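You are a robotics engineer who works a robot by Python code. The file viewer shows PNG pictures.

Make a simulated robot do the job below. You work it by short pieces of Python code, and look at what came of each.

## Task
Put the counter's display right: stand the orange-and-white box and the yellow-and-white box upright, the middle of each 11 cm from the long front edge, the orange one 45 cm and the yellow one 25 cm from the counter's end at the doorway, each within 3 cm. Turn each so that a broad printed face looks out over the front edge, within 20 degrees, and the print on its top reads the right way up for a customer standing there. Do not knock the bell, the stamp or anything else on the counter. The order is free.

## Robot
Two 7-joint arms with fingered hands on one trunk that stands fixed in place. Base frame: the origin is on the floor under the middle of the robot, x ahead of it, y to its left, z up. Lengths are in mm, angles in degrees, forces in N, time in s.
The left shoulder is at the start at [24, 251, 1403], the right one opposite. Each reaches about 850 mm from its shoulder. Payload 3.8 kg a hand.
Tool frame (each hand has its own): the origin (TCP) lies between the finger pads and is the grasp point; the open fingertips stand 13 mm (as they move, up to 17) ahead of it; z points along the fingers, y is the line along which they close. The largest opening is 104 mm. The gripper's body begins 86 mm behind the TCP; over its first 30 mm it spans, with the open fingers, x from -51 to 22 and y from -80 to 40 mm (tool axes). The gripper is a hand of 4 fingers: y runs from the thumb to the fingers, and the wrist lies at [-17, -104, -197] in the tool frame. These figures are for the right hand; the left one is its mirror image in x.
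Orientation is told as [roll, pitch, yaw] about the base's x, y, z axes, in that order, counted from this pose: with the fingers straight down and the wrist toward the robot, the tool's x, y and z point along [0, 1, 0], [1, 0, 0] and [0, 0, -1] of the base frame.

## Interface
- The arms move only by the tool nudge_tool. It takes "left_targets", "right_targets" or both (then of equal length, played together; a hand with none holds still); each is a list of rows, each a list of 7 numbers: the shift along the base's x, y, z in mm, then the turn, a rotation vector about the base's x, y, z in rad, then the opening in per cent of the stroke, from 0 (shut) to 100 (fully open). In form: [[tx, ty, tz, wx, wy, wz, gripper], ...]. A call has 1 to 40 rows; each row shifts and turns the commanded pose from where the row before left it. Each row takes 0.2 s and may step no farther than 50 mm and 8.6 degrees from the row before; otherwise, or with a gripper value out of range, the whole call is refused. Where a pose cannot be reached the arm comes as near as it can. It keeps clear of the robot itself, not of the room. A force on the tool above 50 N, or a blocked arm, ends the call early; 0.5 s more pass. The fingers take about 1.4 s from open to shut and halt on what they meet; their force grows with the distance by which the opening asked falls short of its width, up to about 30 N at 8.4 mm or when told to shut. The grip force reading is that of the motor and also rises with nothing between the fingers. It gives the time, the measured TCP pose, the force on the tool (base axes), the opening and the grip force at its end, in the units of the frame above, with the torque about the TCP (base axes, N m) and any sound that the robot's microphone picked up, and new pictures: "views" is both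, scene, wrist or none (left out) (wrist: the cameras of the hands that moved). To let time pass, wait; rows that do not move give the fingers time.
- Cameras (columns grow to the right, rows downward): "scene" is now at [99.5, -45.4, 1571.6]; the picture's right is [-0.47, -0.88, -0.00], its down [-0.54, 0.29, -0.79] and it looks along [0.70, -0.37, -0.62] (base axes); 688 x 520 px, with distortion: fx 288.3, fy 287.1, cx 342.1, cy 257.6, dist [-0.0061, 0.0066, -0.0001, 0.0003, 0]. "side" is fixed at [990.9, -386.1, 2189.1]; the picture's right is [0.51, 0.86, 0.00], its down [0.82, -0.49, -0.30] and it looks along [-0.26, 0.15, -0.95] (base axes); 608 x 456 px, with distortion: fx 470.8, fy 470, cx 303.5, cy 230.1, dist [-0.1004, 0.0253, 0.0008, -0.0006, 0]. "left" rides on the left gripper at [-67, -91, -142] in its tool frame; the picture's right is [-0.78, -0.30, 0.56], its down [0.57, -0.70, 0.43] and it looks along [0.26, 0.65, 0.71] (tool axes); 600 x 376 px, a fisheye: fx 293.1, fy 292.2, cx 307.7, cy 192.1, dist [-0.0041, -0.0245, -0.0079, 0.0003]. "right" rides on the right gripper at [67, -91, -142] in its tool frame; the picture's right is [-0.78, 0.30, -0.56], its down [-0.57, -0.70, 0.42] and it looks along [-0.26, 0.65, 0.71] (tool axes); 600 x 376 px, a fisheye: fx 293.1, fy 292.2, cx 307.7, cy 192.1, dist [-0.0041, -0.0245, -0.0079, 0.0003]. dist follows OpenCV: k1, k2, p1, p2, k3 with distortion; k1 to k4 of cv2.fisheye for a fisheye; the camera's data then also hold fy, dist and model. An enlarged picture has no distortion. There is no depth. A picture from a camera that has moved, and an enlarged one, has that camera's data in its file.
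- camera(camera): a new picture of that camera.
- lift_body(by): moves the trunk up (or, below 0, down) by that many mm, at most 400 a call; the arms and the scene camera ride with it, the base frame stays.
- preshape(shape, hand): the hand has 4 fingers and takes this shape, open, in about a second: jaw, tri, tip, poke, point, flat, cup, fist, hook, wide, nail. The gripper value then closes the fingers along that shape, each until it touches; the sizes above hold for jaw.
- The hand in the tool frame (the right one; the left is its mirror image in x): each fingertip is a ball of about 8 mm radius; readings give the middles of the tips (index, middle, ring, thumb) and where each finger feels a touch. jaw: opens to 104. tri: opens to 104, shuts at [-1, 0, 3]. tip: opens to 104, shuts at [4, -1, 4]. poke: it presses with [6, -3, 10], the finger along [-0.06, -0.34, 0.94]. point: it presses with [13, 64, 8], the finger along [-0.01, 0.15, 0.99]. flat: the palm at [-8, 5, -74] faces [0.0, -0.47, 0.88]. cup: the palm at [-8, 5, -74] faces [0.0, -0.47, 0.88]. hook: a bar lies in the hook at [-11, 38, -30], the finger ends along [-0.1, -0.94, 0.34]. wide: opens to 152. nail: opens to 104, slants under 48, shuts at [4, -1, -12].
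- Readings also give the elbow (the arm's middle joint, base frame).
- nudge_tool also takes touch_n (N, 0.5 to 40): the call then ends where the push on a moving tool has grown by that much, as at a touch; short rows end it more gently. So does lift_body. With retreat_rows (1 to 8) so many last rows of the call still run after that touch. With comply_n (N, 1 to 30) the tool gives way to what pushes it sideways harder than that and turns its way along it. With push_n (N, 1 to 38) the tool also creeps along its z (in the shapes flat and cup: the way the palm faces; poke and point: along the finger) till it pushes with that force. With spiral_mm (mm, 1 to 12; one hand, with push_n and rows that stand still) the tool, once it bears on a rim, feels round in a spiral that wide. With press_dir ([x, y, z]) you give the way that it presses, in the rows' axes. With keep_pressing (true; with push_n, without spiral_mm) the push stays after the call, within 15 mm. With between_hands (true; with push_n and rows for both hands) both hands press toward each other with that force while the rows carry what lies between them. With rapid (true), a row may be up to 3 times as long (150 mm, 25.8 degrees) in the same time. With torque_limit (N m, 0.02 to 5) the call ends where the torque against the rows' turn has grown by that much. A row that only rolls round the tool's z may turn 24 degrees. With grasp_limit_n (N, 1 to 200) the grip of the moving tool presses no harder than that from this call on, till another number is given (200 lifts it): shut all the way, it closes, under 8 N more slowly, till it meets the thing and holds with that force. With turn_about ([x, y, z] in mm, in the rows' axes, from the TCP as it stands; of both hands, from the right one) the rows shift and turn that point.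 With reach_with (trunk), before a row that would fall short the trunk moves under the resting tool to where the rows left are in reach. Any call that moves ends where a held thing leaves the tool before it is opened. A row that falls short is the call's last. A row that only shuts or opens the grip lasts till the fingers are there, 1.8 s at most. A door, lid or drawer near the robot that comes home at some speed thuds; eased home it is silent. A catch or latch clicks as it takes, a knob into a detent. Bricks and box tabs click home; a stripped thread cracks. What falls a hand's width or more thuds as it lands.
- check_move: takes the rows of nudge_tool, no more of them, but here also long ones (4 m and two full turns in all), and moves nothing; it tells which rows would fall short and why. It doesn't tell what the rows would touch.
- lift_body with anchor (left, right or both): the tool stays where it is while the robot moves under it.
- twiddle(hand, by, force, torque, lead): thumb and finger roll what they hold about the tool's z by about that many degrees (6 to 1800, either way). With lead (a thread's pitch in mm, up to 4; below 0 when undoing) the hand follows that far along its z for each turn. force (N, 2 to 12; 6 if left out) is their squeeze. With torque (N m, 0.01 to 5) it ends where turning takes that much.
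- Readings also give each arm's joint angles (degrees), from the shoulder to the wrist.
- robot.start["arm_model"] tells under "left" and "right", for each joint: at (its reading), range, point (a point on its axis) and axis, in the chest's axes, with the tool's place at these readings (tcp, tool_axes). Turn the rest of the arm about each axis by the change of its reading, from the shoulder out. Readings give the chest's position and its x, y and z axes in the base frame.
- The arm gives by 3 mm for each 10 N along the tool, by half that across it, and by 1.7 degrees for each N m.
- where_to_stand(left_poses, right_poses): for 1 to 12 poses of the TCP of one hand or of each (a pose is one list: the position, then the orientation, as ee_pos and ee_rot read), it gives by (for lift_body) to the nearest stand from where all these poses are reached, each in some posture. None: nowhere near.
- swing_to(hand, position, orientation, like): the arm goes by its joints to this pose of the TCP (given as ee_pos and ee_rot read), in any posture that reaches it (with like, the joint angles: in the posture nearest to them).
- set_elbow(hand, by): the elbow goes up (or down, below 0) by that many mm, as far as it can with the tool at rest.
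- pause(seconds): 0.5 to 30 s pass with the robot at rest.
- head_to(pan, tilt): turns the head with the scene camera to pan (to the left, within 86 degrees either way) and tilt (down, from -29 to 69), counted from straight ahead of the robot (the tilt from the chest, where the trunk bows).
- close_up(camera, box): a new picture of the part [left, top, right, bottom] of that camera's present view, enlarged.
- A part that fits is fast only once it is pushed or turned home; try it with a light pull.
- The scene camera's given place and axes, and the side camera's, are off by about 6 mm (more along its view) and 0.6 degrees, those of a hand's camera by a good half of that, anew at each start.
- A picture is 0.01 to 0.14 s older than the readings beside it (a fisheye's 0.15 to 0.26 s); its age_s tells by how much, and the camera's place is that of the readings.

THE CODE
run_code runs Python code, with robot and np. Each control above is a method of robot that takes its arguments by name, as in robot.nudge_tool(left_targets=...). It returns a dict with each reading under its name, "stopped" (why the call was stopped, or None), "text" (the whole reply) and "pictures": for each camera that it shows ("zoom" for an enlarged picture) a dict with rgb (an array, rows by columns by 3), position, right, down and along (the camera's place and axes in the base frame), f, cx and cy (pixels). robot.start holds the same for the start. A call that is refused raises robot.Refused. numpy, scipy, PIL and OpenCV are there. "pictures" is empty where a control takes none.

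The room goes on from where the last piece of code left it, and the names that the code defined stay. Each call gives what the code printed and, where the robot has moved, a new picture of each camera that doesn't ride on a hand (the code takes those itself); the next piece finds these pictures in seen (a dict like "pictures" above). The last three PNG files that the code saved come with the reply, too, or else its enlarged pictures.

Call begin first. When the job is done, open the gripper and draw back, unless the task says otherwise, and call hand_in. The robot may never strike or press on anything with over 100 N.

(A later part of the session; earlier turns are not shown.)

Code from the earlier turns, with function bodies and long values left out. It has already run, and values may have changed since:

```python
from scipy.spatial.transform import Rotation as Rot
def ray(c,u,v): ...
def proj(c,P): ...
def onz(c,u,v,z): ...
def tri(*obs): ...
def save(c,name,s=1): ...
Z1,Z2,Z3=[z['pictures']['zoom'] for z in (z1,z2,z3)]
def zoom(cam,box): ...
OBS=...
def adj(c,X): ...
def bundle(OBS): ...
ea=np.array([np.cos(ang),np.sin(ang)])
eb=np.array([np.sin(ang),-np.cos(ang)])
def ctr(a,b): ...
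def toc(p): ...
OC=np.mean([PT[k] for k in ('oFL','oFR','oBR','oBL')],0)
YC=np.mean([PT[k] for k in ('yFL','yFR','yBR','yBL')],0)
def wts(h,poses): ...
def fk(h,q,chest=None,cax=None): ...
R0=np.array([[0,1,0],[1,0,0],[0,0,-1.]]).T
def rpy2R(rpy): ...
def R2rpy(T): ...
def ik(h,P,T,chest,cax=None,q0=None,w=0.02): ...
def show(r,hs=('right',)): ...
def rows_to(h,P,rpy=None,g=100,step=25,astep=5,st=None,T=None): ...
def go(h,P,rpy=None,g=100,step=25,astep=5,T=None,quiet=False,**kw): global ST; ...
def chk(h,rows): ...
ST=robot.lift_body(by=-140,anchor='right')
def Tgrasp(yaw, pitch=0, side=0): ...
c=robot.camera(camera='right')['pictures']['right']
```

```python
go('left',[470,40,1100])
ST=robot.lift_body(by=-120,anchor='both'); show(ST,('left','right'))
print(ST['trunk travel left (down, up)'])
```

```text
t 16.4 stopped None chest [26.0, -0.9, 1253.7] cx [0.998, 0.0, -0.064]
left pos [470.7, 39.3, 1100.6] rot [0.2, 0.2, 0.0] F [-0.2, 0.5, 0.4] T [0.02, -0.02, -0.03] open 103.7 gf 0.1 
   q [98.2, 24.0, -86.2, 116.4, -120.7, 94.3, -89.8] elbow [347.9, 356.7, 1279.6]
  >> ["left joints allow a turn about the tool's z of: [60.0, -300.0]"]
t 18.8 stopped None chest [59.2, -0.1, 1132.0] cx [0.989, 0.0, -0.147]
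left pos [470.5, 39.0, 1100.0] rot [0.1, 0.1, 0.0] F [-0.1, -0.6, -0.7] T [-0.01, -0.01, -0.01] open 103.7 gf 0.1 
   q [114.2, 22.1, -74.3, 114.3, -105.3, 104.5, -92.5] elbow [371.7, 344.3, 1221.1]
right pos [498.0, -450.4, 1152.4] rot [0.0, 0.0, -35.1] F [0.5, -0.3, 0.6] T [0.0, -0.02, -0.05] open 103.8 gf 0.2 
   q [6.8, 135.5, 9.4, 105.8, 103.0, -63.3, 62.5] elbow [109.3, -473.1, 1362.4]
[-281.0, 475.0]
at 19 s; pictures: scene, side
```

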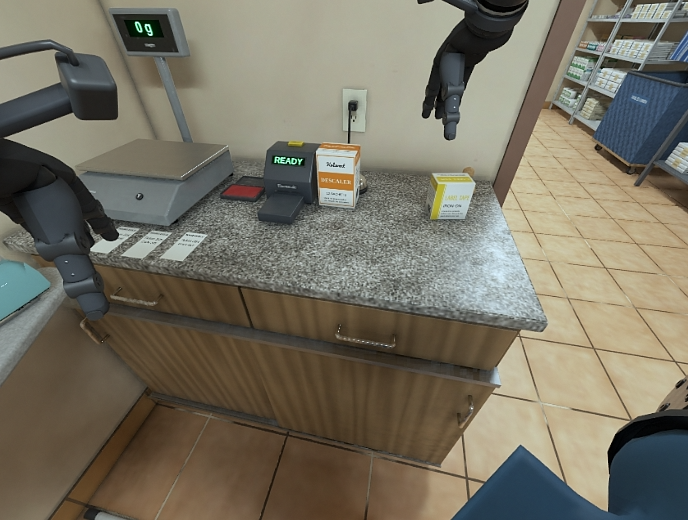

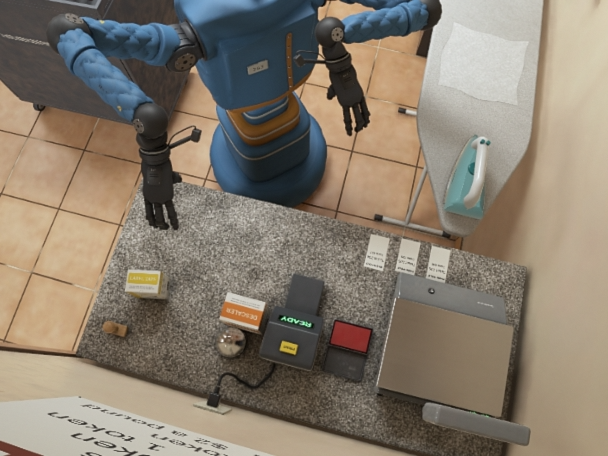

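```python
go('left',[500,30,1090],[0,-20,-15])
go('right',[560,-440,1130],[0,0,-40])
ST=robot.lift_body(by=-130,anchor='both'); show(ST,('left','right'))
print(ST['trunk travel left (down, up)'])
for pitch,side in [(0,0),(0,10),(0,15),(0,20),(0,30),(-8,15),(-8,25)]:
    T=Tgrasp(-46,pitch,side)
    print(pitch,side,wts('right',[[OC[0],OC[1],1005,*R2rpy(T)],[OC[0],OC[1],1075,*R2rpy(T)]]))
    q,e=ik('right',np.array([OC[0],OC[1],1005]),T,np.array(ST['chest position']),ST['chest axes'],ST['right_joint angles']); print('   ',q,round(e,1))
```

```text
t 20.4 stopped None chest [56.5, -0.0, 1134.9] cx [0.99, 0.0, -0.144]
left pos [500.9, 30.5, 1088.1] rot [0.1, -20.0, -14.9] F [0.6, 0.4, -0.2] T [-0.01, -0.01, 0.0] open 103.7 gf 0.1 
   q [111.8, 30.0, -81.7, 127.0, -128.2, 87.4, -97.4] elbow [355.7, 389.0, 1206.4]
  >> ["left joints allow a turn about the tool's z of: [50.0, -310.0]"]
t 21.5 stopped None chest [56.4, -0.1, 1134.9] cx [0.99, 0.0, -0.144]
right pos [559.6, -440.2, 1129.8] rot [-0.1, -0.1, -39.6] F [0.0, 0.2, -0.7] T [0.04, 0.02, 0.01] open 103.8 gf 0.0 
   q [-11.5, 134.9, 23.1, 96.5, 96.3, -67.0, 70.0] elbow [179.3, -472.3, 1345.4]
  >> ["right joints allow a turn about the tool's z of: [70.0, -130.0]"]
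t 24.2 stopped None chest [108.3, -0.5, 1003.7] cx [0.961, 0.0, -0.278]
left pos [500.3, 29.3, 1090.6] rot [0.0, -20.0, -14.8] F [-0.3, 0.4, -0.1] T [0.0, 0.03, -0.01] open 103.7 gf 0.1 
   q [132.3, 26.1, -66.6, 119.8, -108.6, 98.0, -103.4] elbow [389.7, 371.2, 1145.9]
right pos [559.2, -441.3, 1131.6] rot [-0.1, -0.2, -39.6] F [-1.0, -0.6, 0.4] T [0.0, 0.01, 0.01] open 103.8 gf 0.1 
   q [6.8, 137.3, 29.4, 86.2, 105.7, -83.2, 56.6] elbow [188.0, -458.9, 1237.8]
[-156.0, 601.0]
0 0 by: None
    [-54.6 144.   89.8  48.8  62.9 -83.8  55.5] 20.8
0 10 by: None
    [-53.8 144.   88.6  45.   69.1 -79.3  57. ] 2.8
0 15 by: None
    [-41.9 144.   57.9  48.4  93.7 -66.   61.5] 0.1
0 20 by: None
    [-35.2 144.   42.6  53.4 105.9 -56.   64. ] 0.0
0 30 by: 0.0
    [-30.5 139.8  36.   61.7 110.  -44.4  69.4] 0.0
-8 15 by: 0.0
    [-33.3 144.   41.7  61.   92.6 -55.2  72.4] 0.0
-8 25 by: 0.0
    [-27.7 141.5  32.1  68.   97.2 -42.2  78.6] 0.0
at 24 s; pictures: scene, side
```

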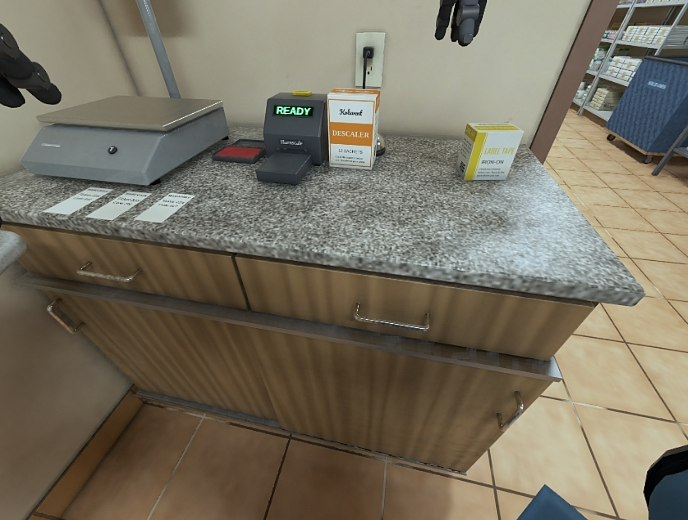

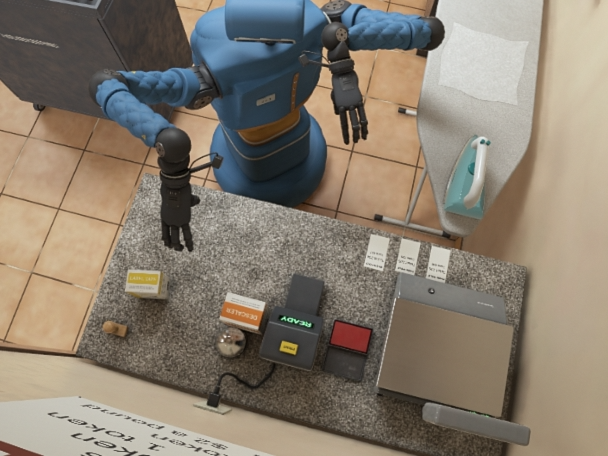

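```python
ST=robot.head_to(pan=-35,tilt=10)
for pitch,side in [(0,20),(0,25),(0,30),(-5,20),(-5,25)]:
    T=Tgrasp(-46,pitch,side)
    G=np.array([OC[0],OC[1],1008])
    H=G+[0,0,75]
    rows=rows_to('right',H,T=T)+[[0,0,-15,0,0,0,100]]*5
    print(pitch,side); chk('right',rows)
```

```text
0 20
CHECK every row is in reach
right fingertips at the last pose, as now bent (base frame): [[829.0, -470.0, 1009.0], [814.0, -486.0, 1000.0], [797.0, -502.0, 996.0], [738.0, -393.0, 1007.0]]
0 25
CHECK every row is in reach
right fingertips at the last pose, as now bent (base frame): [[829.0, -470.0, 1010.0], [815.0, -485.0, 999.0], [798.0, -501.0, 993.0], [738.0, -393.0, 1007.0]]
0 30
CHECK every row is in reach
right fingertips at the last pose, as now bent (base frame): [[829.0, -471.0, 1011.0], [815.0, -485.0, 999.0], [799.0, -500.0, 990.0], [738.0, -393.0, 1007.0]]
-5 20
CHECK every row is in reach
right fingertips at the last pose, as now bent (base frame): [[829.0, -470.0, 1014.0], [814.0, -486.0, 1005.0], [797.0, -503.0, 1001.0], [738.0, -393.0, 1002.0]]
-5 25
CHECK every row is in reach
right fingertips at the last pose, as now bent (base frame): [[828.0, -470.0, 1015.0], [815.0, -486.0, 1005.0], [798.0, -502.0, 998.0], [738.0, -393.0, 1002.0]]
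at 26 s; pictures: scene, side
```

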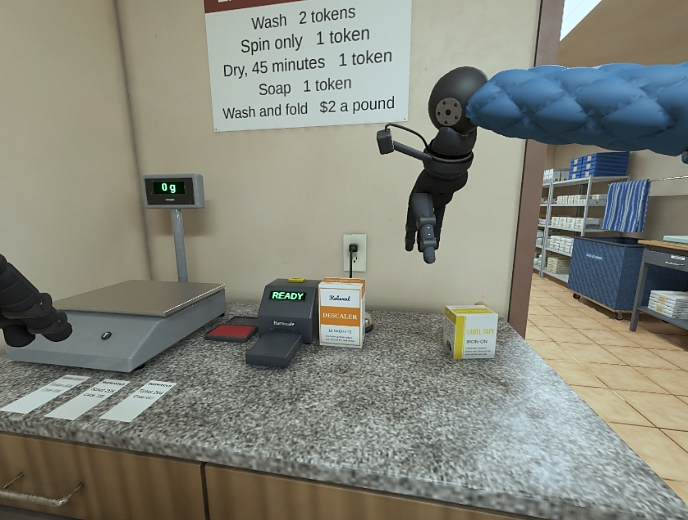

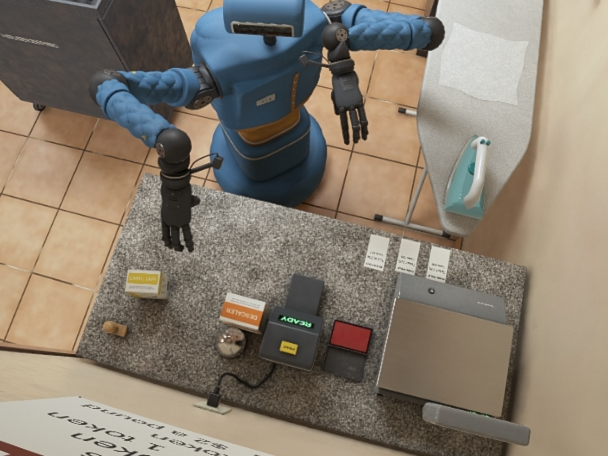

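```python
def zoom_at(cam,P,half,c0=None,name=None):
    c0=c0 or robot.camera(camera=cam)['pictures'][cam]
    u,v=proj(c0,P)[0]; H_,W_=c0['rgb'].shape[:2]
    hv=half if cam in('left','right') else half*0.75
    l=int(np.clip(u-half,0,W_-2*half)); t=int(np.clip(v-hv,0,H_-2*hv))
    z=zoom(cam,[l,t,int(l+2*half),int(t+2*hv)]); z['name']=cam
    return z
TG=Tgrasp(-46.3,0,22)
go('right',[OC[0],OC[1],1090],T=TG,step=20,astep=4)
D1=zoom_at('right',[OC[0],OC[1],1000],90)
D2=zoom_at('scene',[OC[0],OC[1],1000],60)
D3=zoom_at('scene',[YC[0],YC[1],940],55)
```

```text
t 29.1 stopped None chest [110.5, -0.6, 1000.3] cx [0.959, 0.0, -0.282]
right pos [781.2, -436.9, 1088.7] rot [22.2, -0.1, -46.5] F [0.1, 0.3, -0.7] T [0.01, 0.03, 0.03] open 103.8 gf 0.1 
   q [-44.8, 145.8, 86.7, 37.4, 78.4, -77.3, 55.3] elbow [371.0, -406.2, 1129.0]
  >> ["right joints allow a turn about the tool's z of: [0.0, -50.0]"]
at 29 s; pictures: scene, side, 080_zoom.png, 082_zoom.png, 084_zoom.png
```

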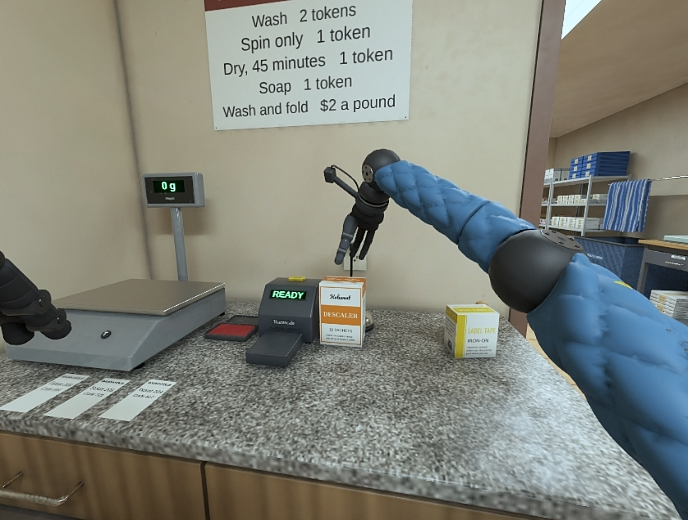

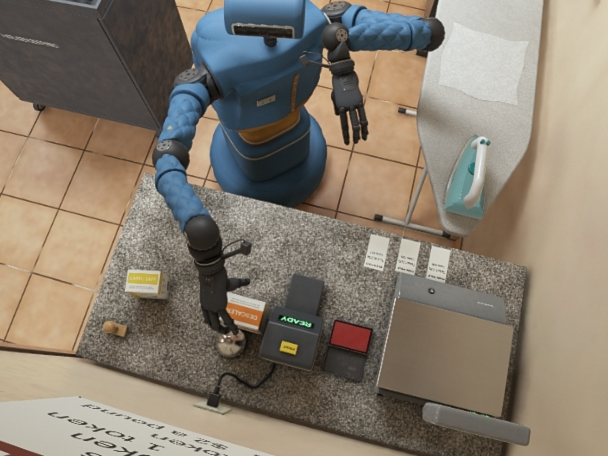

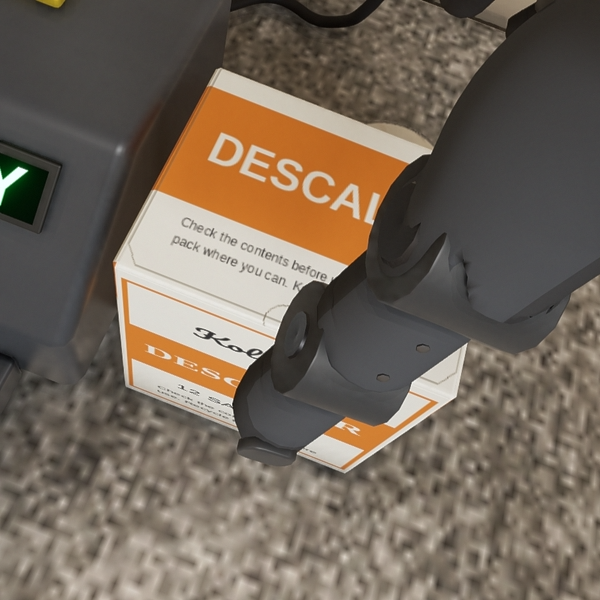

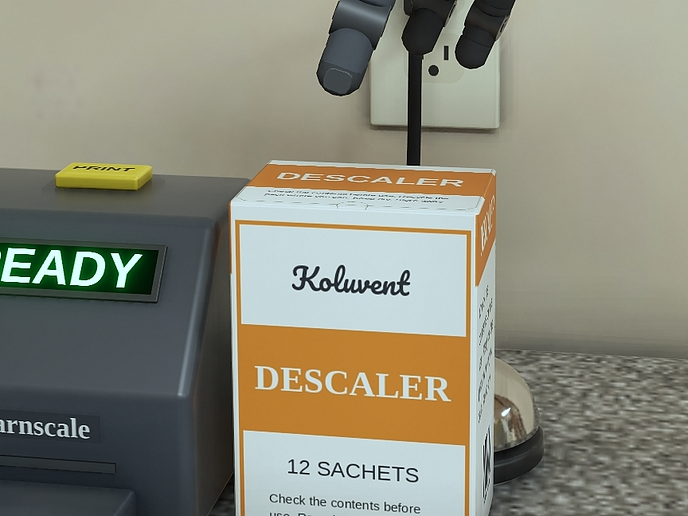

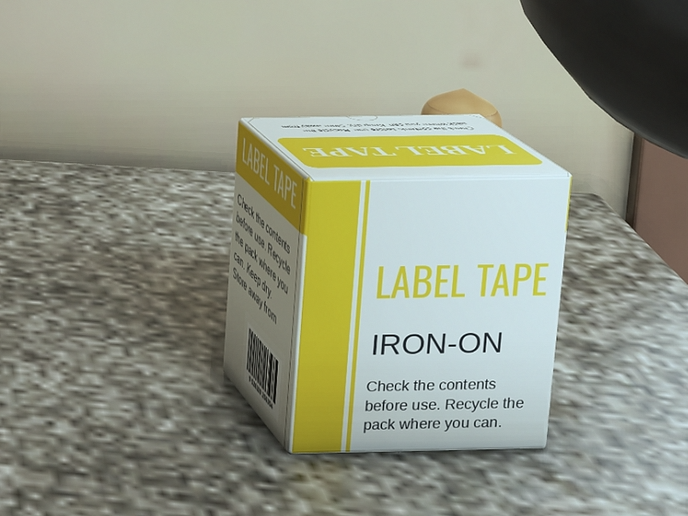

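```python
OBS['oFL']+=[(D1,114,263),(D2,230,203)]
OBS['oFR']+=[(D1,457,396),(D2,476,215)]
OBS['oBL']+=[(D1,218,68),(D2,271,160)]
OBS['oBR']+=[(D2,496,170)]
OBS['obFL']+=[(D1,126,389)]
OBS['obFR']+=[(D1,345,473)]
OBS['yFL']+=[(D3,306,180)];OBS['yFR']+=[(D3,572,176)];OBS['yBL']+=[(D3,239,118)];OBS['yBR']+=[(D3,480,114)]
OBS['ybFL']=[(D3,289,453),(Z2,206,384)];OBS['ybFR']=[(D3,547,448),(Z2,366,392)]
X,PT=bundle(OBS)
for k in PT: print(k,PT[k],[ (o[0]['name'],round(float(np.linalg.norm(np.cross(PT[k]-ray(adj(o[0],X),*o[1:])[0],ray(adj(o[0],X),*o[1:])[1]))),1)) for o in OBS[k]])
OC=np.mean([PT[k] for k in ('oFL','oFR','oBR','oBL')],0); YC=np.mean([PT[k] for k in ('yFL','yFR','yBR','yBL')],0)
def yawof(a,b,c,d):
    v=PT[a]-PT[b]+PT[c]-PT[d]; return np.degrees(np.arctan2(v[1],v[0]))-90
print(OC,yawof('oFL','oFR','oBL','oBR'),YC,yawof('yFL','yFR','yBL','yBR'))
```

```text
cost 27.018609292480306 {'scene': [-8.48, -0.91, 12.81, 0.12, -0.14, 0.65], 'side': [2.36, 0.56, -0.1, -0.14, -0.06, 0.04], 'left': [-0.67, -2.28, 6.07, 0.2, -0.16, -0.23], 'right': [1.05, -0.64, -5.57, 0.01, -0.37, -0.19]}
oFL [ 796.8 -376.9 1035.5] [('scene', 0.5), ('right', 0.6), ('left', 1.5), ('side', 0.9), ('right', 0.5), ('scene', 1.2)]
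oFR [ 726.7 -446.1 1032.9] [('scene', 0.9), ('right', 0.1), ('left', 0.8), ('side', 0.7), ('right', 1.2), ('scene', 0.7)]
oBR [ 774.  -494.4 1034.6] [('scene', 0.4), ('right', 0.2), ('left', 0.5), ('side', 0.3), ('scene', 0.2)]
oBL [ 846.5 -425.3 1033.9] [('scene', 0.8), ('right', 0.6), ('left', 0.6), ('side', 1.2), ('right', 1.1), ('scene', 1.4)]
obFL [ 796.  -375.6  887.6] [('scene', 0.4), ('right', 0.6), ('left', 0.5), ('right', 0.3)]
obFR [ 727.1 -445.6  886.1] [('scene', 0.5), ('right', 0.7), ('left', 1.1), ('right', 1.4)]
corner [ 235.5 -503.1  882.4] [('scene', 0.4), ('side', 0.3), ('right', 0.7)]
yFL [ 575.8 -575.3  983.5] [('scene', 0.7), ('side', 0.5), ('scene', 0.3)]
yFR [ 526.5 -650.   983. ] [('scene', 0.6), ('side', 0.4), ('scene', 0.3)]
yBR [ 576.4 -682.2  983.7] [('scene', 0.4), ('side', 0.9), ('scene', 0.7)]
yBL [ 625.  -608.2  983.6] [('scene', 0.2), ('side', 0.3), ('scene', 0.4)]
far [1070.9  323.   892.2] [('scene', 0.7), ('side', 0.7)]
ybFL [ 575.4 -575.5  885.3] [('scene', 0.1), ('scene', 0.1)]
ybFR [ 527.  -651.   884.5] [('scene', 0.4), ('scene', 0.4)]
[ 786.  -435.7 1034.2] -45.85262591433544 [ 575.9 -628.9  983.4] -33.32834048278137
at 29 s; pictures: none, as the robot has not moved
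```

```python
TG=Tgrasp(-45.9,0,22)
G=np.array([*(OC[:2]-1.5*eb),1005.])
go('right',G+[0,0,60],T=TG,step=10)
go('right',G,T=TG,step=8,touch_n=4)
E1=zoom_at('right',[OC[0],OC[1],1010],110)
E2=zoom_at('scene',[OC[0],OC[1],1000],70)
E3=zoom_at('side',[OC[0],OC[1],1010],50)
```

```text
t 30.9 stopped None chest [110.4, -0.6, 1000.3] cx [0.959, 0.0, -0.282]
right pos [784.2, -431.8, 1067.5] rot [22.2, -0.1, -46.1] F [-0.5, -0.6, -0.2] T [0.01, -0.05, -0.02] open 103.8 gf 0.0 
   q [-46.6, 143.2, 86.0, 42.8, 78.2, -75.6, 58.4] elbow [368.4, -419.8, 1121.8]
  >> ["right joints allow a turn about the tool's z of: [0.0, -60.0]"]
t 33.8 stopped None chest [110.6, -0.8, 998.4] cx [0.958, 0.0, -0.286]
right pos [784.9, -437.4, 1003.1] rot [21.7, 0.0, -46.0] F [-0.7, 0.5, 0.3] T [0.0, -0.02, 0.01] open 103.8 gf 0.1 
   q [-51.2, 136.7, 84.9, 54.5, 75.6, -71.3, 65.2] elbow [360.4, -449.9, 1090.2]
  >> ["right joints allow a turn about the tool's z of: [20.0, -70.0]"]
at 34 s; pictures: scene, side, 089_zoom.png, 091_zoom.png, 093_zoom.png
```

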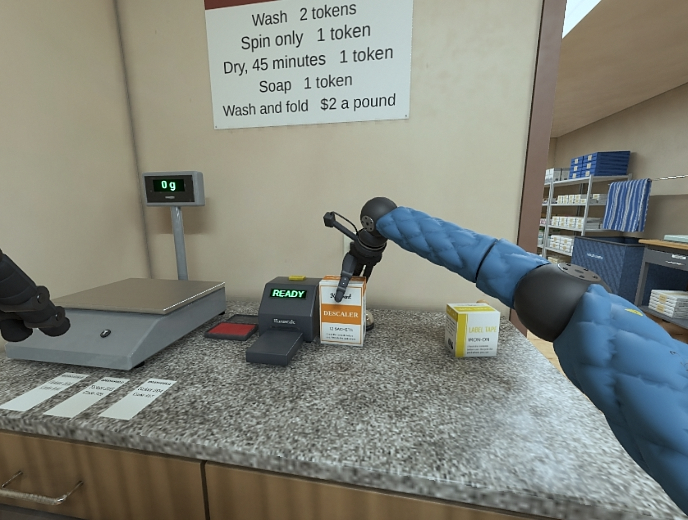

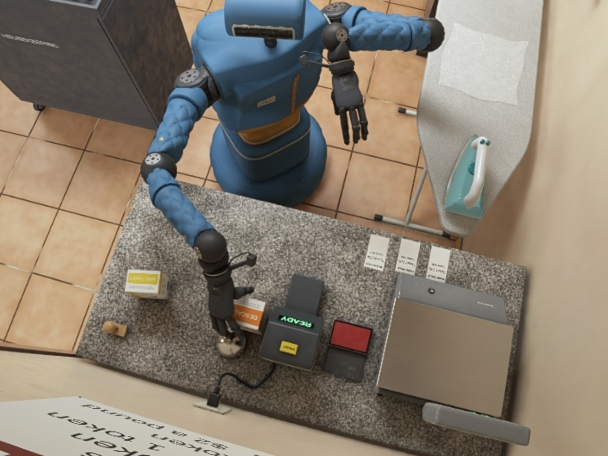

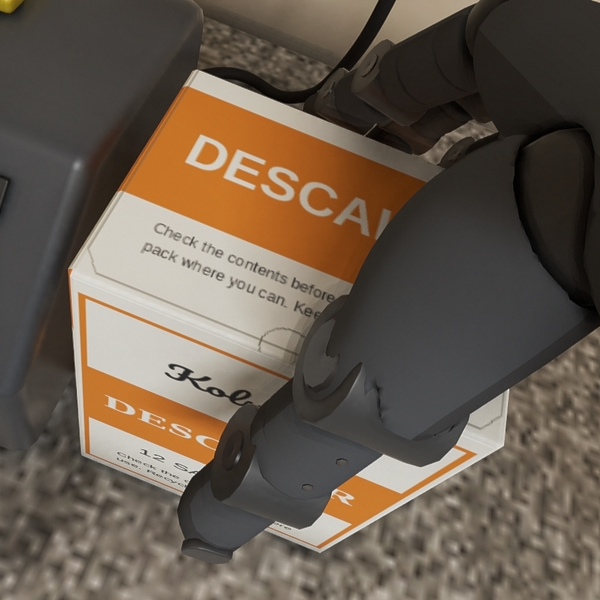

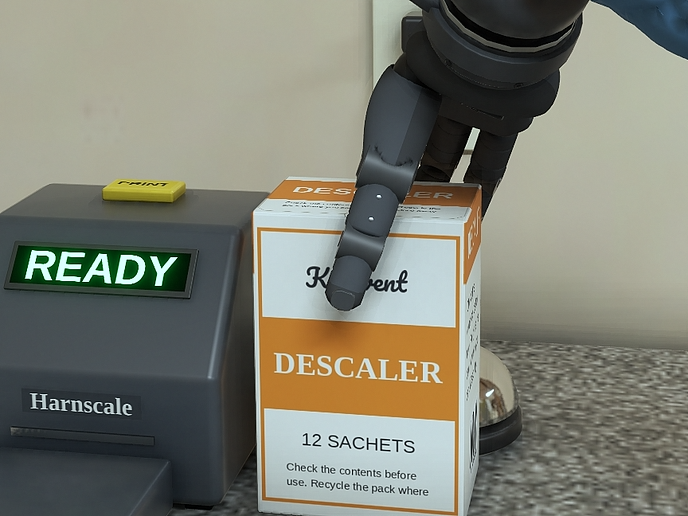

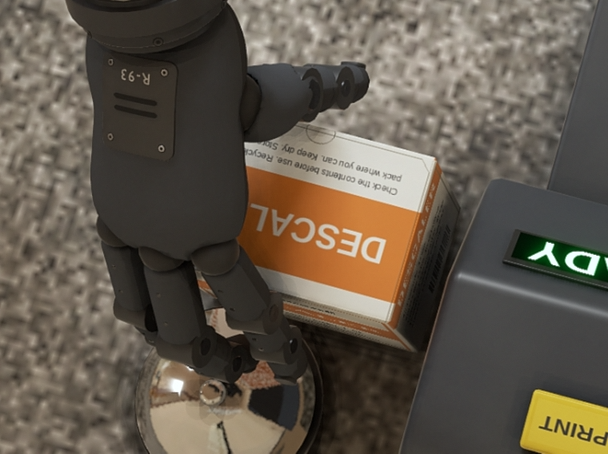

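```python
e=adj(E1,X); T=rpy2R(ST['right_ee_rot']); p=np.array(ST['right_ee_pos'])
for n,uv in [('FL',(69,268)),('BL',(194,69)),('FR',(504,445))]:
    P=onz(e,*uv,1034.2); print(n,P,T.T@(P-p), T.T@(onz(E1,*uv,1034.2)-p))
ST=robot.pause(seconds=1); F0=np.array(ST['right_contact_force']); show(ST)
def grip(h,g,n=1,**kw):
    global ST
    ST=robot.nudge_tool(**{h+'_targets':[[0,0,0,0,0,0,g]]*n},**kw); show(ST,(h,)); print('   tips',ST[h+'_fingertips']); return ST
grip('right',82)
```

```text
FL [ 794.8 -378.  1034.2] [ 56.5 -35.8 -11. ] [ 55.3 -34.6 -11.5]
BL [ 841.4 -424.9 1034.2] [ 57.3  30.3 -10.7] [ 55.8  29.2 -11.3]
FR [ 725.9 -445.8 1034.2] [-33.3 -34.9 -46.7] [-31.3 -34.2 -45.9]
t 34.8 stopped None chest [110.5, -0.8, 998.4] cx [0.958, 0.0, -0.285]
right pos [784.7, -437.5, 1003.4] rot [21.7, 0.0, -46.0] F [-0.6, 0.4, -0.1] T [0.02, -0.02, 0.01] open 103.8 gf 0.0 
   q [-51.2, 136.7, 84.9, 54.5, 75.7, -71.4, 65.1] elbow [360.4, -449.9, 1090.2]
t 35.8 stopped None chest [110.5, -0.8, 998.4] cx [0.958, 0.0, -0.285]
right pos [784.7, -437.4, 1003.3] rot [21.7, 0.0, -46.0] F [-0.2, -0.6, 1.0] T [-0.02, 0.01, -0.02] open 84.2 gf 0.1 
   q [-51.2, 136.7, 84.9, 54.5, 75.7, -71.4, 65.1] elbow [360.4, -449.9, 1090.2]
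  >> ["right joints allow a turn about the tool's z of: [20.0, -70.0]"]
   tips [[10.9, 49.5, 4.1], [-11.1, 50.9, 3.8], [-33.8, 50.2, -0.8], [0.3, -51.4, 2.6]]
at 36 s; pictures: scene, side
```

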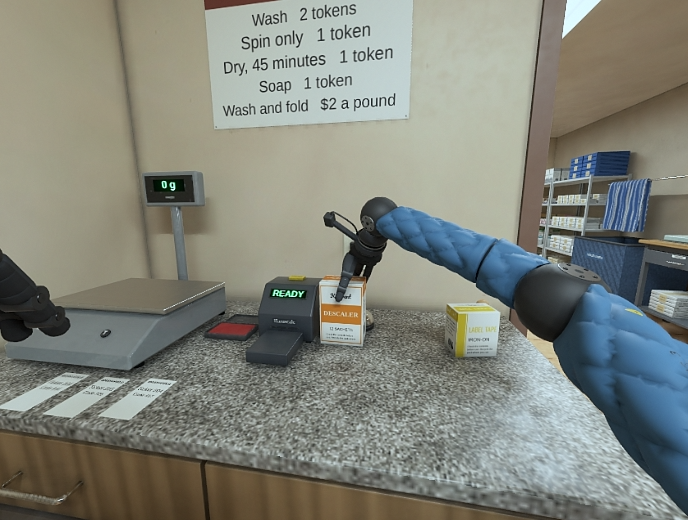

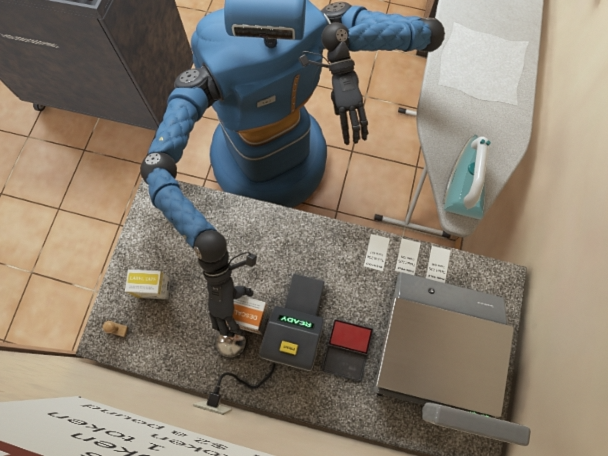

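```python
def rel(h,d,g,n=1,w=(0,0,0),**kw):
    global ST
    d=np.array(d,float)/n; w=np.array(w,float)/n
    ST=robot.nudge_tool(**{h+'_targets':[[*map(float,d),*map(float,w),float(g)]]*n},**kw); show(ST,(h,)); return ST
rel('right',[*(-3*eb),0],82)
grip('right',0,grasp_limit_n=6)
grip('right',0,n=2,grasp_limit_n=14)
print(ST['text'])
E1=zoom_at('right',[OC[0],OC[1],1010],110)
E3=zoom_at('side',[OC[0],OC[1],1010],50)
```

```text
t 36.4 stopped None chest [110.5, -0.8, 998.4] cx [0.958, 0.0, -0.285]
right pos [784.0, -434.7, 1004.7] rot [21.6, 0.6, -46.0] F [0.3, -0.1, 0.3] T [-0.02, 0.01, -0.03] open 84.4 gf 0.1 
   q [-51.0, 136.7, 84.9, 54.7, 76.1, -72.0, 65.2] elbow [360.2, -450.7, 1091.3]
  >> ["right joints allow a turn about the tool's z of: [20.0, -70.0]"]
t 37.9 stopped None chest [110.7, -0.9, 998.4] cx [0.958, 0.0, -0.286]
right pos [784.2, -435.1, 1004.3] rot [21.6, 0.6, -46.0] F [1.3, -0.7, -0.2] T [-0.01, 0.02, -0.02] open 65.4 gf 5.9 
   q [-51.0, 136.7, 84.9, 54.7, 76.1, -72.0, 65.2] elbow [360.2, -450.7, 1091.3]
  >> ["right joints allow a turn about the tool's z of: [20.0, -70.0]", 'right_touch: [[11.1, 36.3, 3.6], [-10.6, 35.4, 3.7], [-32.8, 36.3, -0.2], [0.0, -34.0, 3.1]]']
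   tips [[11.0, 41.5, 4.1], [-11.0, 42.5, 4.5], [-33.3, 43.1, -0.3], [-0.6, -39.8, 2.5]]
t 38.5 stopped None chest [110.6, -0.9, 998.4] cx [0.958, 0.0, -0.286]
right pos [784.1, -434.9, 1004.5] rot [21.6, 0.6, -46.0] F [-0.3, -0.8, 0.6] T [0.04, 0.0, -0.03] open 64.5 gf 13.8 
   q [-51.0, 136.7, 84.9, 54.7, 76.1, -72.0, 65.2] elbow [360.2, -450.7, 1091.3]
  >> ["right joints allow a turn about the tool's z of: [20.0, -70.0]", 'right_touch: [[10.3, 35.4, 3.0], [-11.3, 35.5, 4.0], [-33.0, 35.8, 0.0], [0.1, -34.5, 3.1]]']
   tips [[11.1, 41.2, 4.4], [-11.1, 41.9, 4.1], [-33.3, 41.7, 0.6], [-1.0, -38.8, 3.2]]
time: 38.5
left_ee_pos: [500.4, 30.0, 1089.4]
left_ee_rot: [0.1, -19.9, -14.8]
left_contact_force: [0.4, -1.0, 0.2]
left_mean force: [-0.2, -0.42, 0.15]
left_ft_torque: [0.02, -0.03, 0.0]
left_opening: 103.7
left_grip_force: 0.0
left_shape: jaw
left_fingertips: [[-11.5, 59.3, 2.8], [10.1, 60.5, 4.7], [34.3, 59.4, -0.1], [0.0, -60.7, 0.6]]
left_joint angles: [133.3, 25.9, -66.0, 119.3, -107.9, 98.5, -103.6]
left_elbow: [386.7, 369.3, 1140.7]
right_ee_pos: [784.1, -434.9, 1004.5]
right_ee_rot: [21.6, 0.6, -46.0]
right_contact_force: [-0.3, -0.8, 0.6]
right_mean force: [0.7, -0.88, 0.0]
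right_ft_torque: [0.04, 0.0, -0.03]
right_opening: 64.5
right_grip_force: 13.8
right_shape: jaw
right_fingertips: [[11.1, 41.2, 4.4], [-11.1, 41.9, 4.1], [-33.3, 41.7, 0.6], [-1.0, -38.8, 3.2]]
right_touch: [[10.3, 35.4, 3.0], [-11.3, 35.5, 4.0], [-33.0, 35.8, 0.0], [0.1, -34.5, 3.1]]
right_joint angles: [-51.0, 136.7, 84.9, 54.7, 76.1, -72.0, 65.2]
right_elbow: [360.2, -450.7, 1091.3]
right joints allow a turn about the tool's z of: [20.0, -70.0]
trunk travel left (down, up): [-149.0, 607.0]
chest position: [110.6, -0.9, 998.4]
chest axes: [[0.9584, 0.0003, -0.2855], [0.0, 1.0, 0.001], [0.2855, -0.001, 0.9584]]
head pan, tilt: [-35.0, 10.1]
at 39 s; pictures: scene, side, 102_zoom.png, 104_zoom.png
```

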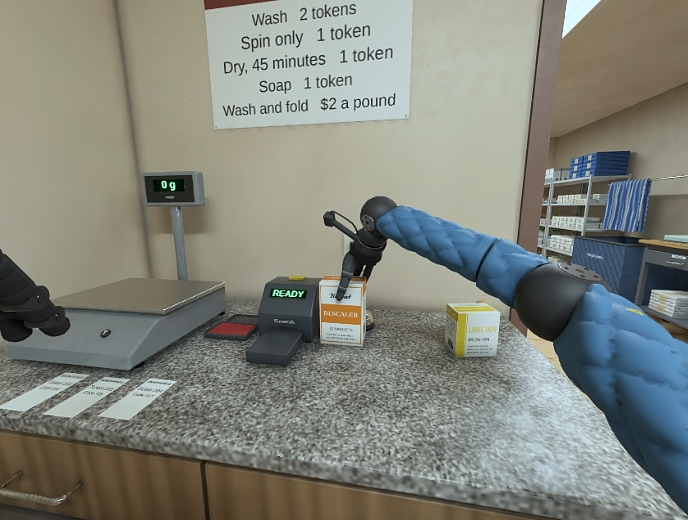

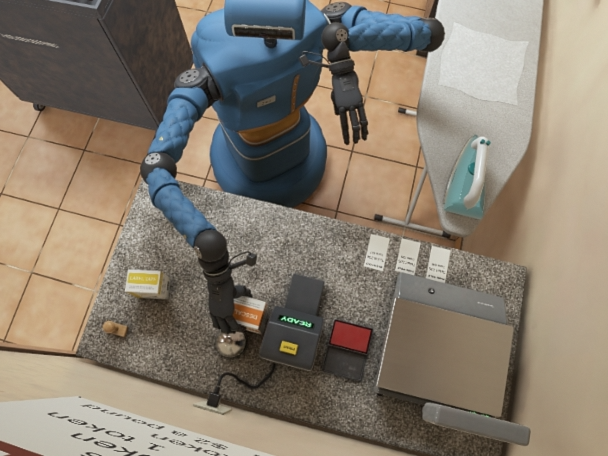

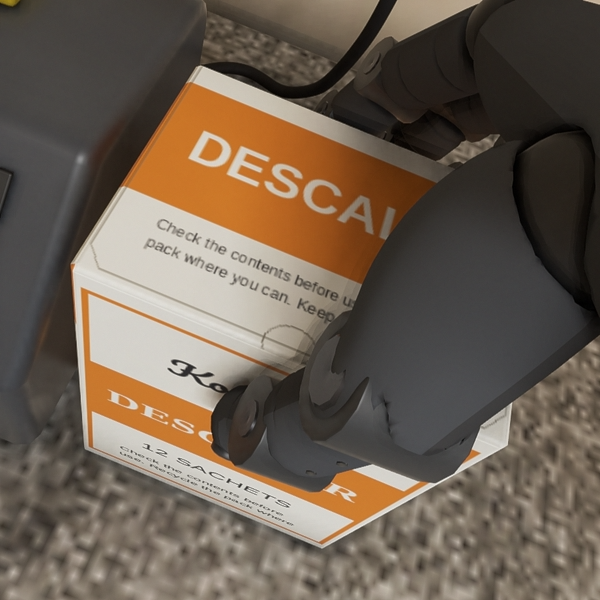

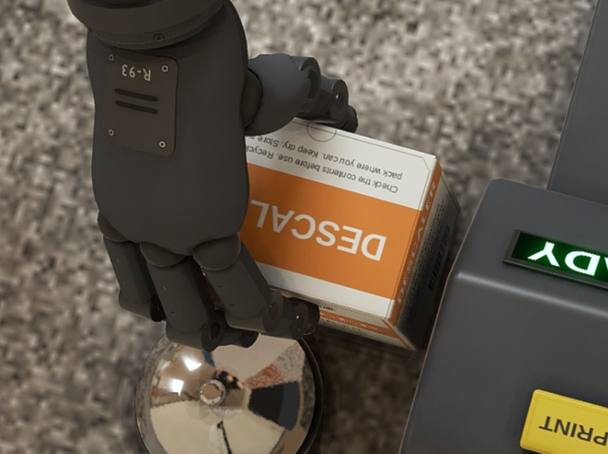

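```python
GZ=ST['right_ee_pos'][2]
rel('right',[*(-4*eb-2*ea),20],0,n=5)
ST=robot.pause(seconds=0.8); show(ST)
E1=zoom_at('right',[OC[0],OC[1],1030],110)
E2=zoom_at('scene',[OC[0],OC[1],970],70)
```

```text
t 40.0 stopped None chest [111.0, -1.0, 998.3] cx [0.958, 0.0, -0.286]
right pos [777.6, -432.4, 1022.4] rot [21.6, 0.6, -46.0] F [0.7, 0.3, -4.1] T [0.0, 0.01, 0.01] open 64.8 gf 14.5 
   q [-48.9, 137.2, 84.9, 54.1, 76.7, -73.9, 64.4] elbow [358.5, -445.4, 1099.1]
  >> ["right joints allow a turn about the tool's z of: [20.0, -70.0]", 'right_touch: [[9.9, 36.1, 4.5], [-10.7, 35.5, 3.3], [-33.8, 35.7, -0.4], [-0.4, -33.9, 3.1]]']
t 40.8 stopped None chest [111.0, -1.0, 998.3] cx [0.958, 0.0, -0.286]
right pos [777.7, -432.5, 1022.2] rot [21.6, 0.6, -46.0] F [-0.6, 0.0, -4.4] T [0.01, 0.0, -0.02] open 64.1 gf 14.6 
   q [-48.9, 137.2, 84.9, 54.1, 76.7, -73.9, 64.4] elbow [358.5, -445.4, 1099.1]
  >> ['right_touch: [[11.2, 36.1, 4.5], [-10.8, 35.8, 4.1], [-33.2, 35.9, -0.2], [0.6, -35.2, 2.8]]']
at 41 s; pictures: scene, side, 109_zoom.png, 111_zoom.png
```

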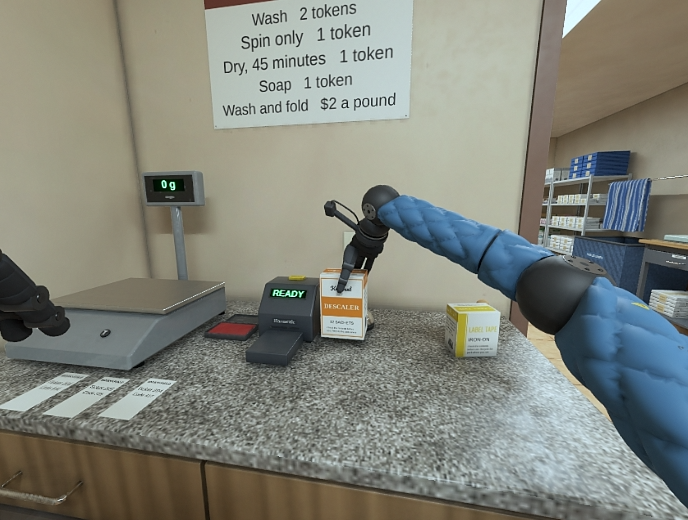

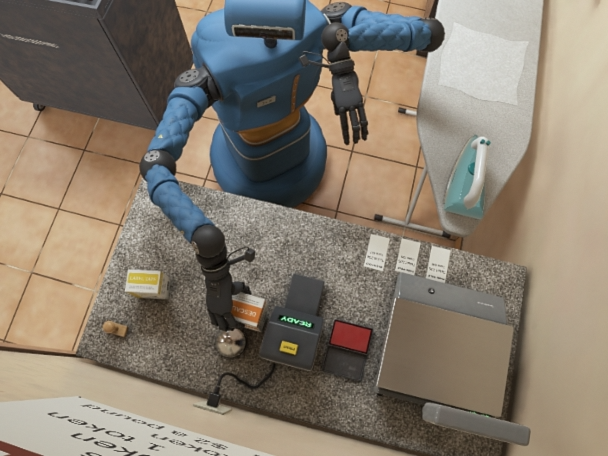

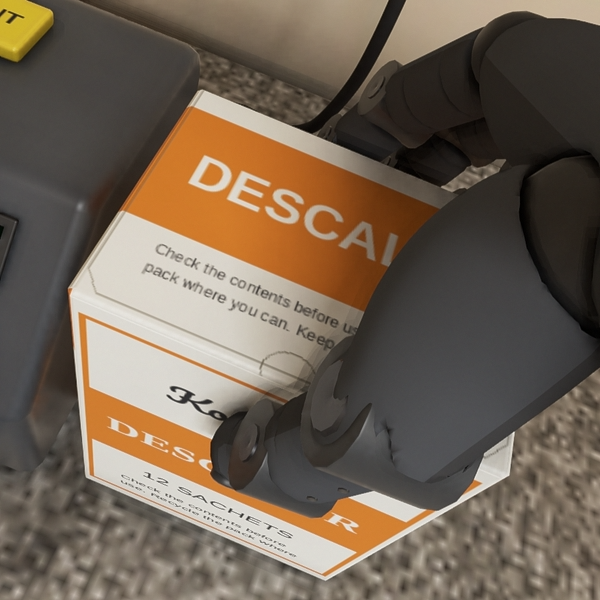

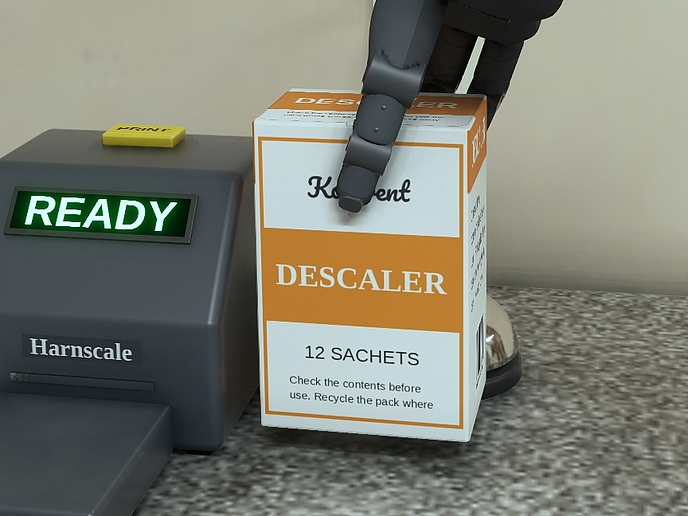

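```python
C0=PT['corner'][:2].copy(); dv=PT['far'][:2]-C0; ang=np.arctan2(dv[1],dv[0])
ea=np.array([np.cos(ang),np.sin(ang)]); eb=np.array([np.sin(ang),-np.cos(ang)])
TO=ctr(450,110);TY=ctr(250,110); print(np.degrees(ang),TO,TY,toc(ST['right_ee_pos']))
grip('right',0,grasp_limit_n=17)
a0,b0=toc(ST['right_ee_pos'])
go('right',[*ctr(a0-8,b0-50),1040],g=0,step=10)
rows=rows_to('right',[*TO,1035],g=0,step=15); chk('right',rows)
go('right',[*ctr(435,190),1040],g=0,step=15)
go('right',[*TO,1030],g=0,step=15)
```

```text
44.679164638468414 [ 632.8 -264.9] [ 490.6 -405.6] [435.2 331. ]
t 41.4 stopped None chest [111.0, -1.0, 998.3] cx [0.958, 0.0, -0.286]
right pos [777.7, -432.5, 1022.1] rot [21.6, 0.6, -46.0] F [0.7, -0.5, -3.9] T [-0.03, -0.01, 0.0] open 63.3 gf 16.6 
   q [-48.9, 137.2, 84.9, 54.1, 76.7, -73.9, 64.4] elbow [358.5, -445.4, 1099.1]
  >> ["right joints allow a turn about the tool's z of: [20.0, -70.0]", 'right_touch: [[10.4, 35.9, 3.3], [-11.4, 35.9, 3.6], [-33.0, 36.1, -0.1], [-0.6, -34.2, 2.9]]']
   tips [[11.1, 41.2, 4.4], [-11.9, 41.3, 3.6], [-33.3, 41.7, 0.6], [-0.2, -39.3, 2.5]]
t 43.7 stopped None chest [108.7, -0.1, 1003.8] cx [0.961, 0.0, -0.277]
right pos [737.3, -402.3, 1043.0] rot [21.6, 0.6, -46.0] F [0.2, -0.5, -3.8] T [0.01, -0.02, -0.02] open 61.5 gf 16.7 
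   q [-46.0, 132.0, 84.7, 69.8, 75.2, -79.2, 74.0] elbow [333.7, -471.8, 1110.4]
  >> ["right joints allow a turn about the tool's z of: [30.0, -90.0]", 'right_touch: [[11.8, 36.6, 3.8], [-10.4, 36.3, 4.3], [-32.4, 36.6, 0.7], [1.2, -34.2, 2.4]]']
CHECK every row is in reach
right fingertips at the last pose, as now bent (base frame): [[670.0, -287.0, 1034.0], [656.0, -301.0, 1026.0], [640.0, -316.0, 1021.0], [608.0, -236.0, 1031.0]]
t 45.6 stopped None chest [108.5, 0.0, 1003.8] cx [0.961, 0.0, -0.277]
right pos [679.6, -333.1, 1039.5] rot [21.6, 0.5, -46.0] F [-0.8, 0.7, -4.5] T [0.0, 0.01, 0.03] open 61.3 gf 17.0 
   q [-41.7, 128.4, 83.3, 91.2, 75.0, -85.9, 90.6] elbow [311.0, -484.0, 1117.9]
  >> ["right joints allow a turn about the tool's z of: [50.0, -140.0]", 'right_touch: [[11.4, 35.4, 4.2], [-10.8, 36.4, 3.5], [-33.6, 35.7, -0.2], [0.7, -34.1, 3.0]]']
t 47.2 stopped None chest [107.8, -0.6, 1005.8] cx [0.961, 0.0, -0.276]
right pos [632.0, -263.9, 1028.6] rot [21.6, 0.4, -46.0] F [0.8, -0.1, -4.6] T [0.02, -0.01, -0.01] open 61.3 gf 16.9 
   q [-40.7, 130.5, 84.6, 104.9, 76.0, -91.9, 105.2] elbow [316.7, -474.3, 1126.9]
  >> ["right joints allow a turn about the tool's z of: [50.0, -180.0]", 'right_touch: [[10.7, 35.4, 3.8], [-11.2, 35.6, 3.9], [-33.1, 36.2, -0.1], [-0.1, -33.6, 3.0]]']
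at 47 s; pictures: scene, side
```

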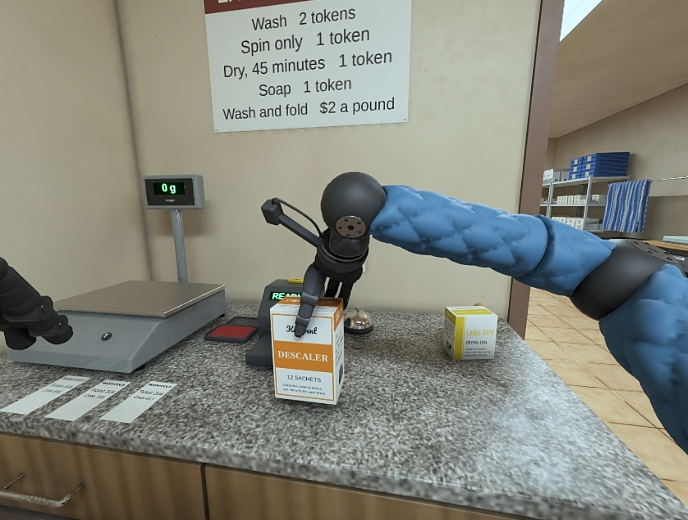

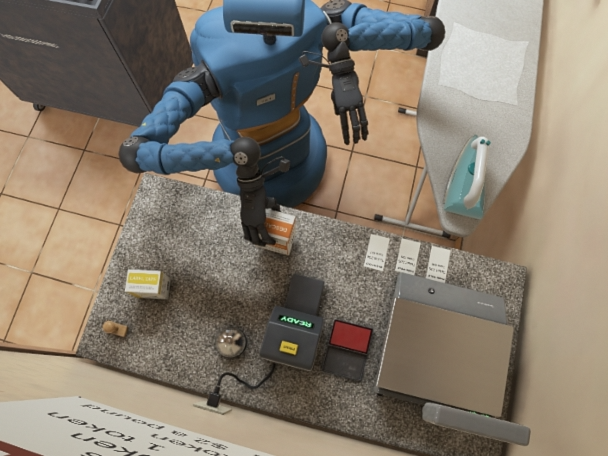

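```python
rel('right',[TO[0]-ST['right_ee_pos'][0],TO[1]-ST['right_ee_pos'][1],-16],0,n=4)
ST=robot.nudge_tool(right_targets=[[0,0,-1.5,0,0,0,0]]*14,touch_n=3.5); show(ST)
ST=robot.pause(seconds=0.8); show(ST)
E2=zoom_at('scene',[*TO,960],85)
```

```text
t 48.5 stopped None chest [106.2, -0.5, 1003.7] cx [0.961, 0.0, -0.277]
right pos [633.1, -265.0, 1015.2] rot [21.6, 0.5, -45.9] F [-0.6, 0.0, -0.1] T [-0.06, -0.03, 0.0] open 61.2 gf 16.5 
   q [-42.6, 129.5, 85.2, 106.4, 74.4, -91.5, 105.9] elbow [316.4, -480.6, 1118.2]
  >> ["right joints allow a turn about the tool's z of: [50.0, -180.0]", 'right_touch: [[11.0, 36.0, 4.7], [-10.6, 35.0, 4.5], [-33.4, 34.6, -0.4], [-0.2, -33.7, 1.7]]']
t 49.9 stopped stopped in row 4 (right hand): the force on the tool changed by as much as was asked; the commanded pose now lies on the row's line, as far along as the tool got chest [106.4, -0.6, 1003.6] cx [0.961, 0.0, -0.277]
right pos [632.6, -263.4, 1014.5] rot [21.6, 0.6, -46.0] F [-0.5, 0.0, -0.4] T [0.02, 0.08, 0.01] open 62.0 gf 16.5 
   q [-42.5, 129.4, 84.8, 106.7, 74.4, -91.2, 106.4] elbow [316.4, -480.6, 1118.2]
  >> ["right joints allow a turn about the tool's z of: [50.0, -180.0]", "stopped in row 4 (right hand): the force on the tool changed by as much as was asked; the commanded pose now lies on the row's line, as far along as the tool got", 'right_touch: [[11.9, 35.9, 3.5], [-11.1, 34.4, 3.9], [-33.0, 34.7, -0.4], [0.1, -33.0, 3.8]]']
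t 50.7 stopped None chest [106.4, -0.6, 1003.7] cx [0.961, 0.0, -0.277]
right pos [632.6, -263.4, 1014.6] rot [21.6, 0.5, -46.0] F [-1.1, 0.0, -0.1] T [0.02, 0.01, -0.02] open 62.5 gf 16.7 
   q [-42.5, 129.4, 84.8, 106.7, 74.4, -91.2, 106.4] elbow [316.4, -480.6, 1118.2]
  >> ['right_touch: [[11.2, 34.7, 4.0], [-11.8, 34.7, 4.0], [-32.8, 35.5, -0.3], [0.1, -34.1, 2.7]]']
at 51 s; pictures: scene, side, 123_zoom.png
```

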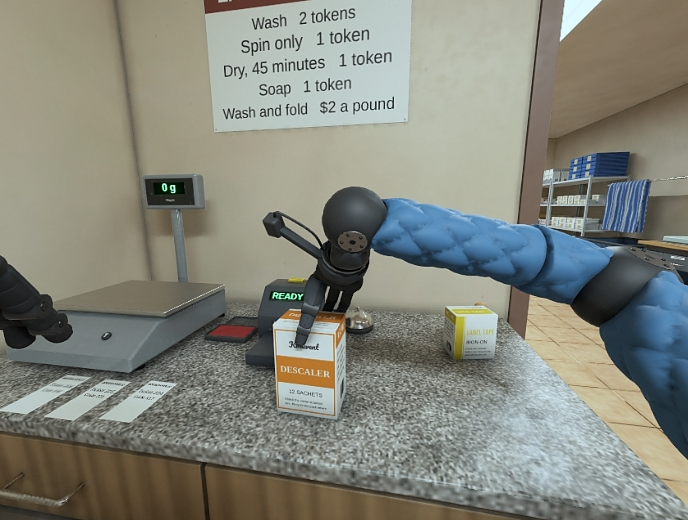

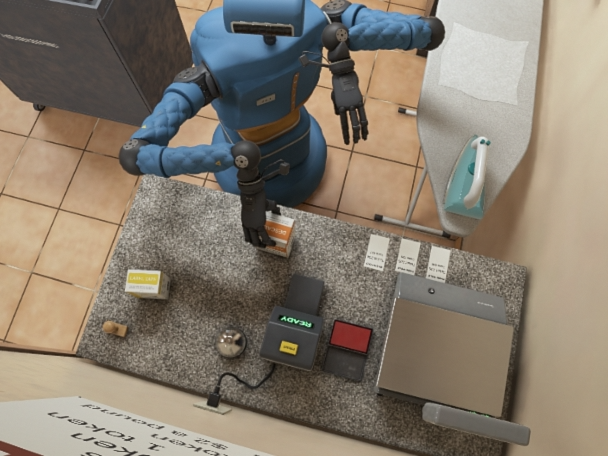

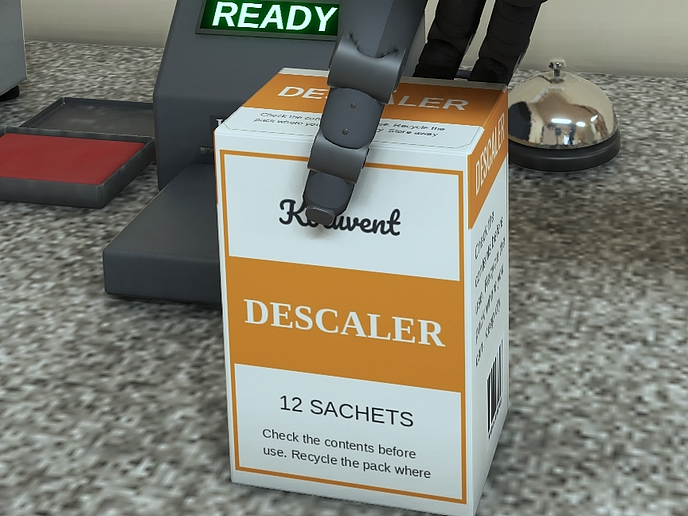

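```python
E4=zoom_at('right',[*TO,1020],110)
for g in (0,):
    pass
ST=robot.nudge_tool(right_targets=[[0,0,0,0,0,0,g] for g in (66,72,80,90,100)]); show(ST)
E5=zoom_at('right',[*TO,1020],110)
E2=zoom_at('scene',[*TO,950],90)
```

```text
t 58.2 stopped None chest [106.4, -0.7, 1003.7] cx [0.961, 0.0, -0.277]
right pos [632.0, -265.4, 1012.3] rot [21.9, 0.3, -45.9] F [0.3, 1.0, 0.1] T [0.02, -0.01, 0.0] open 99.3 gf 0.0 
   q [-42.5, 129.3, 84.7, 106.9, 74.2, -91.0, 106.4] elbow [317.2, -481.2, 1116.9]
  >> ["right joints allow a turn about the tool's z of: [60.0, -180.0]"]
at 58 s; pictures: scene, side, 126_zoom.png, 129_zoom.png, 131_zoom.png
```

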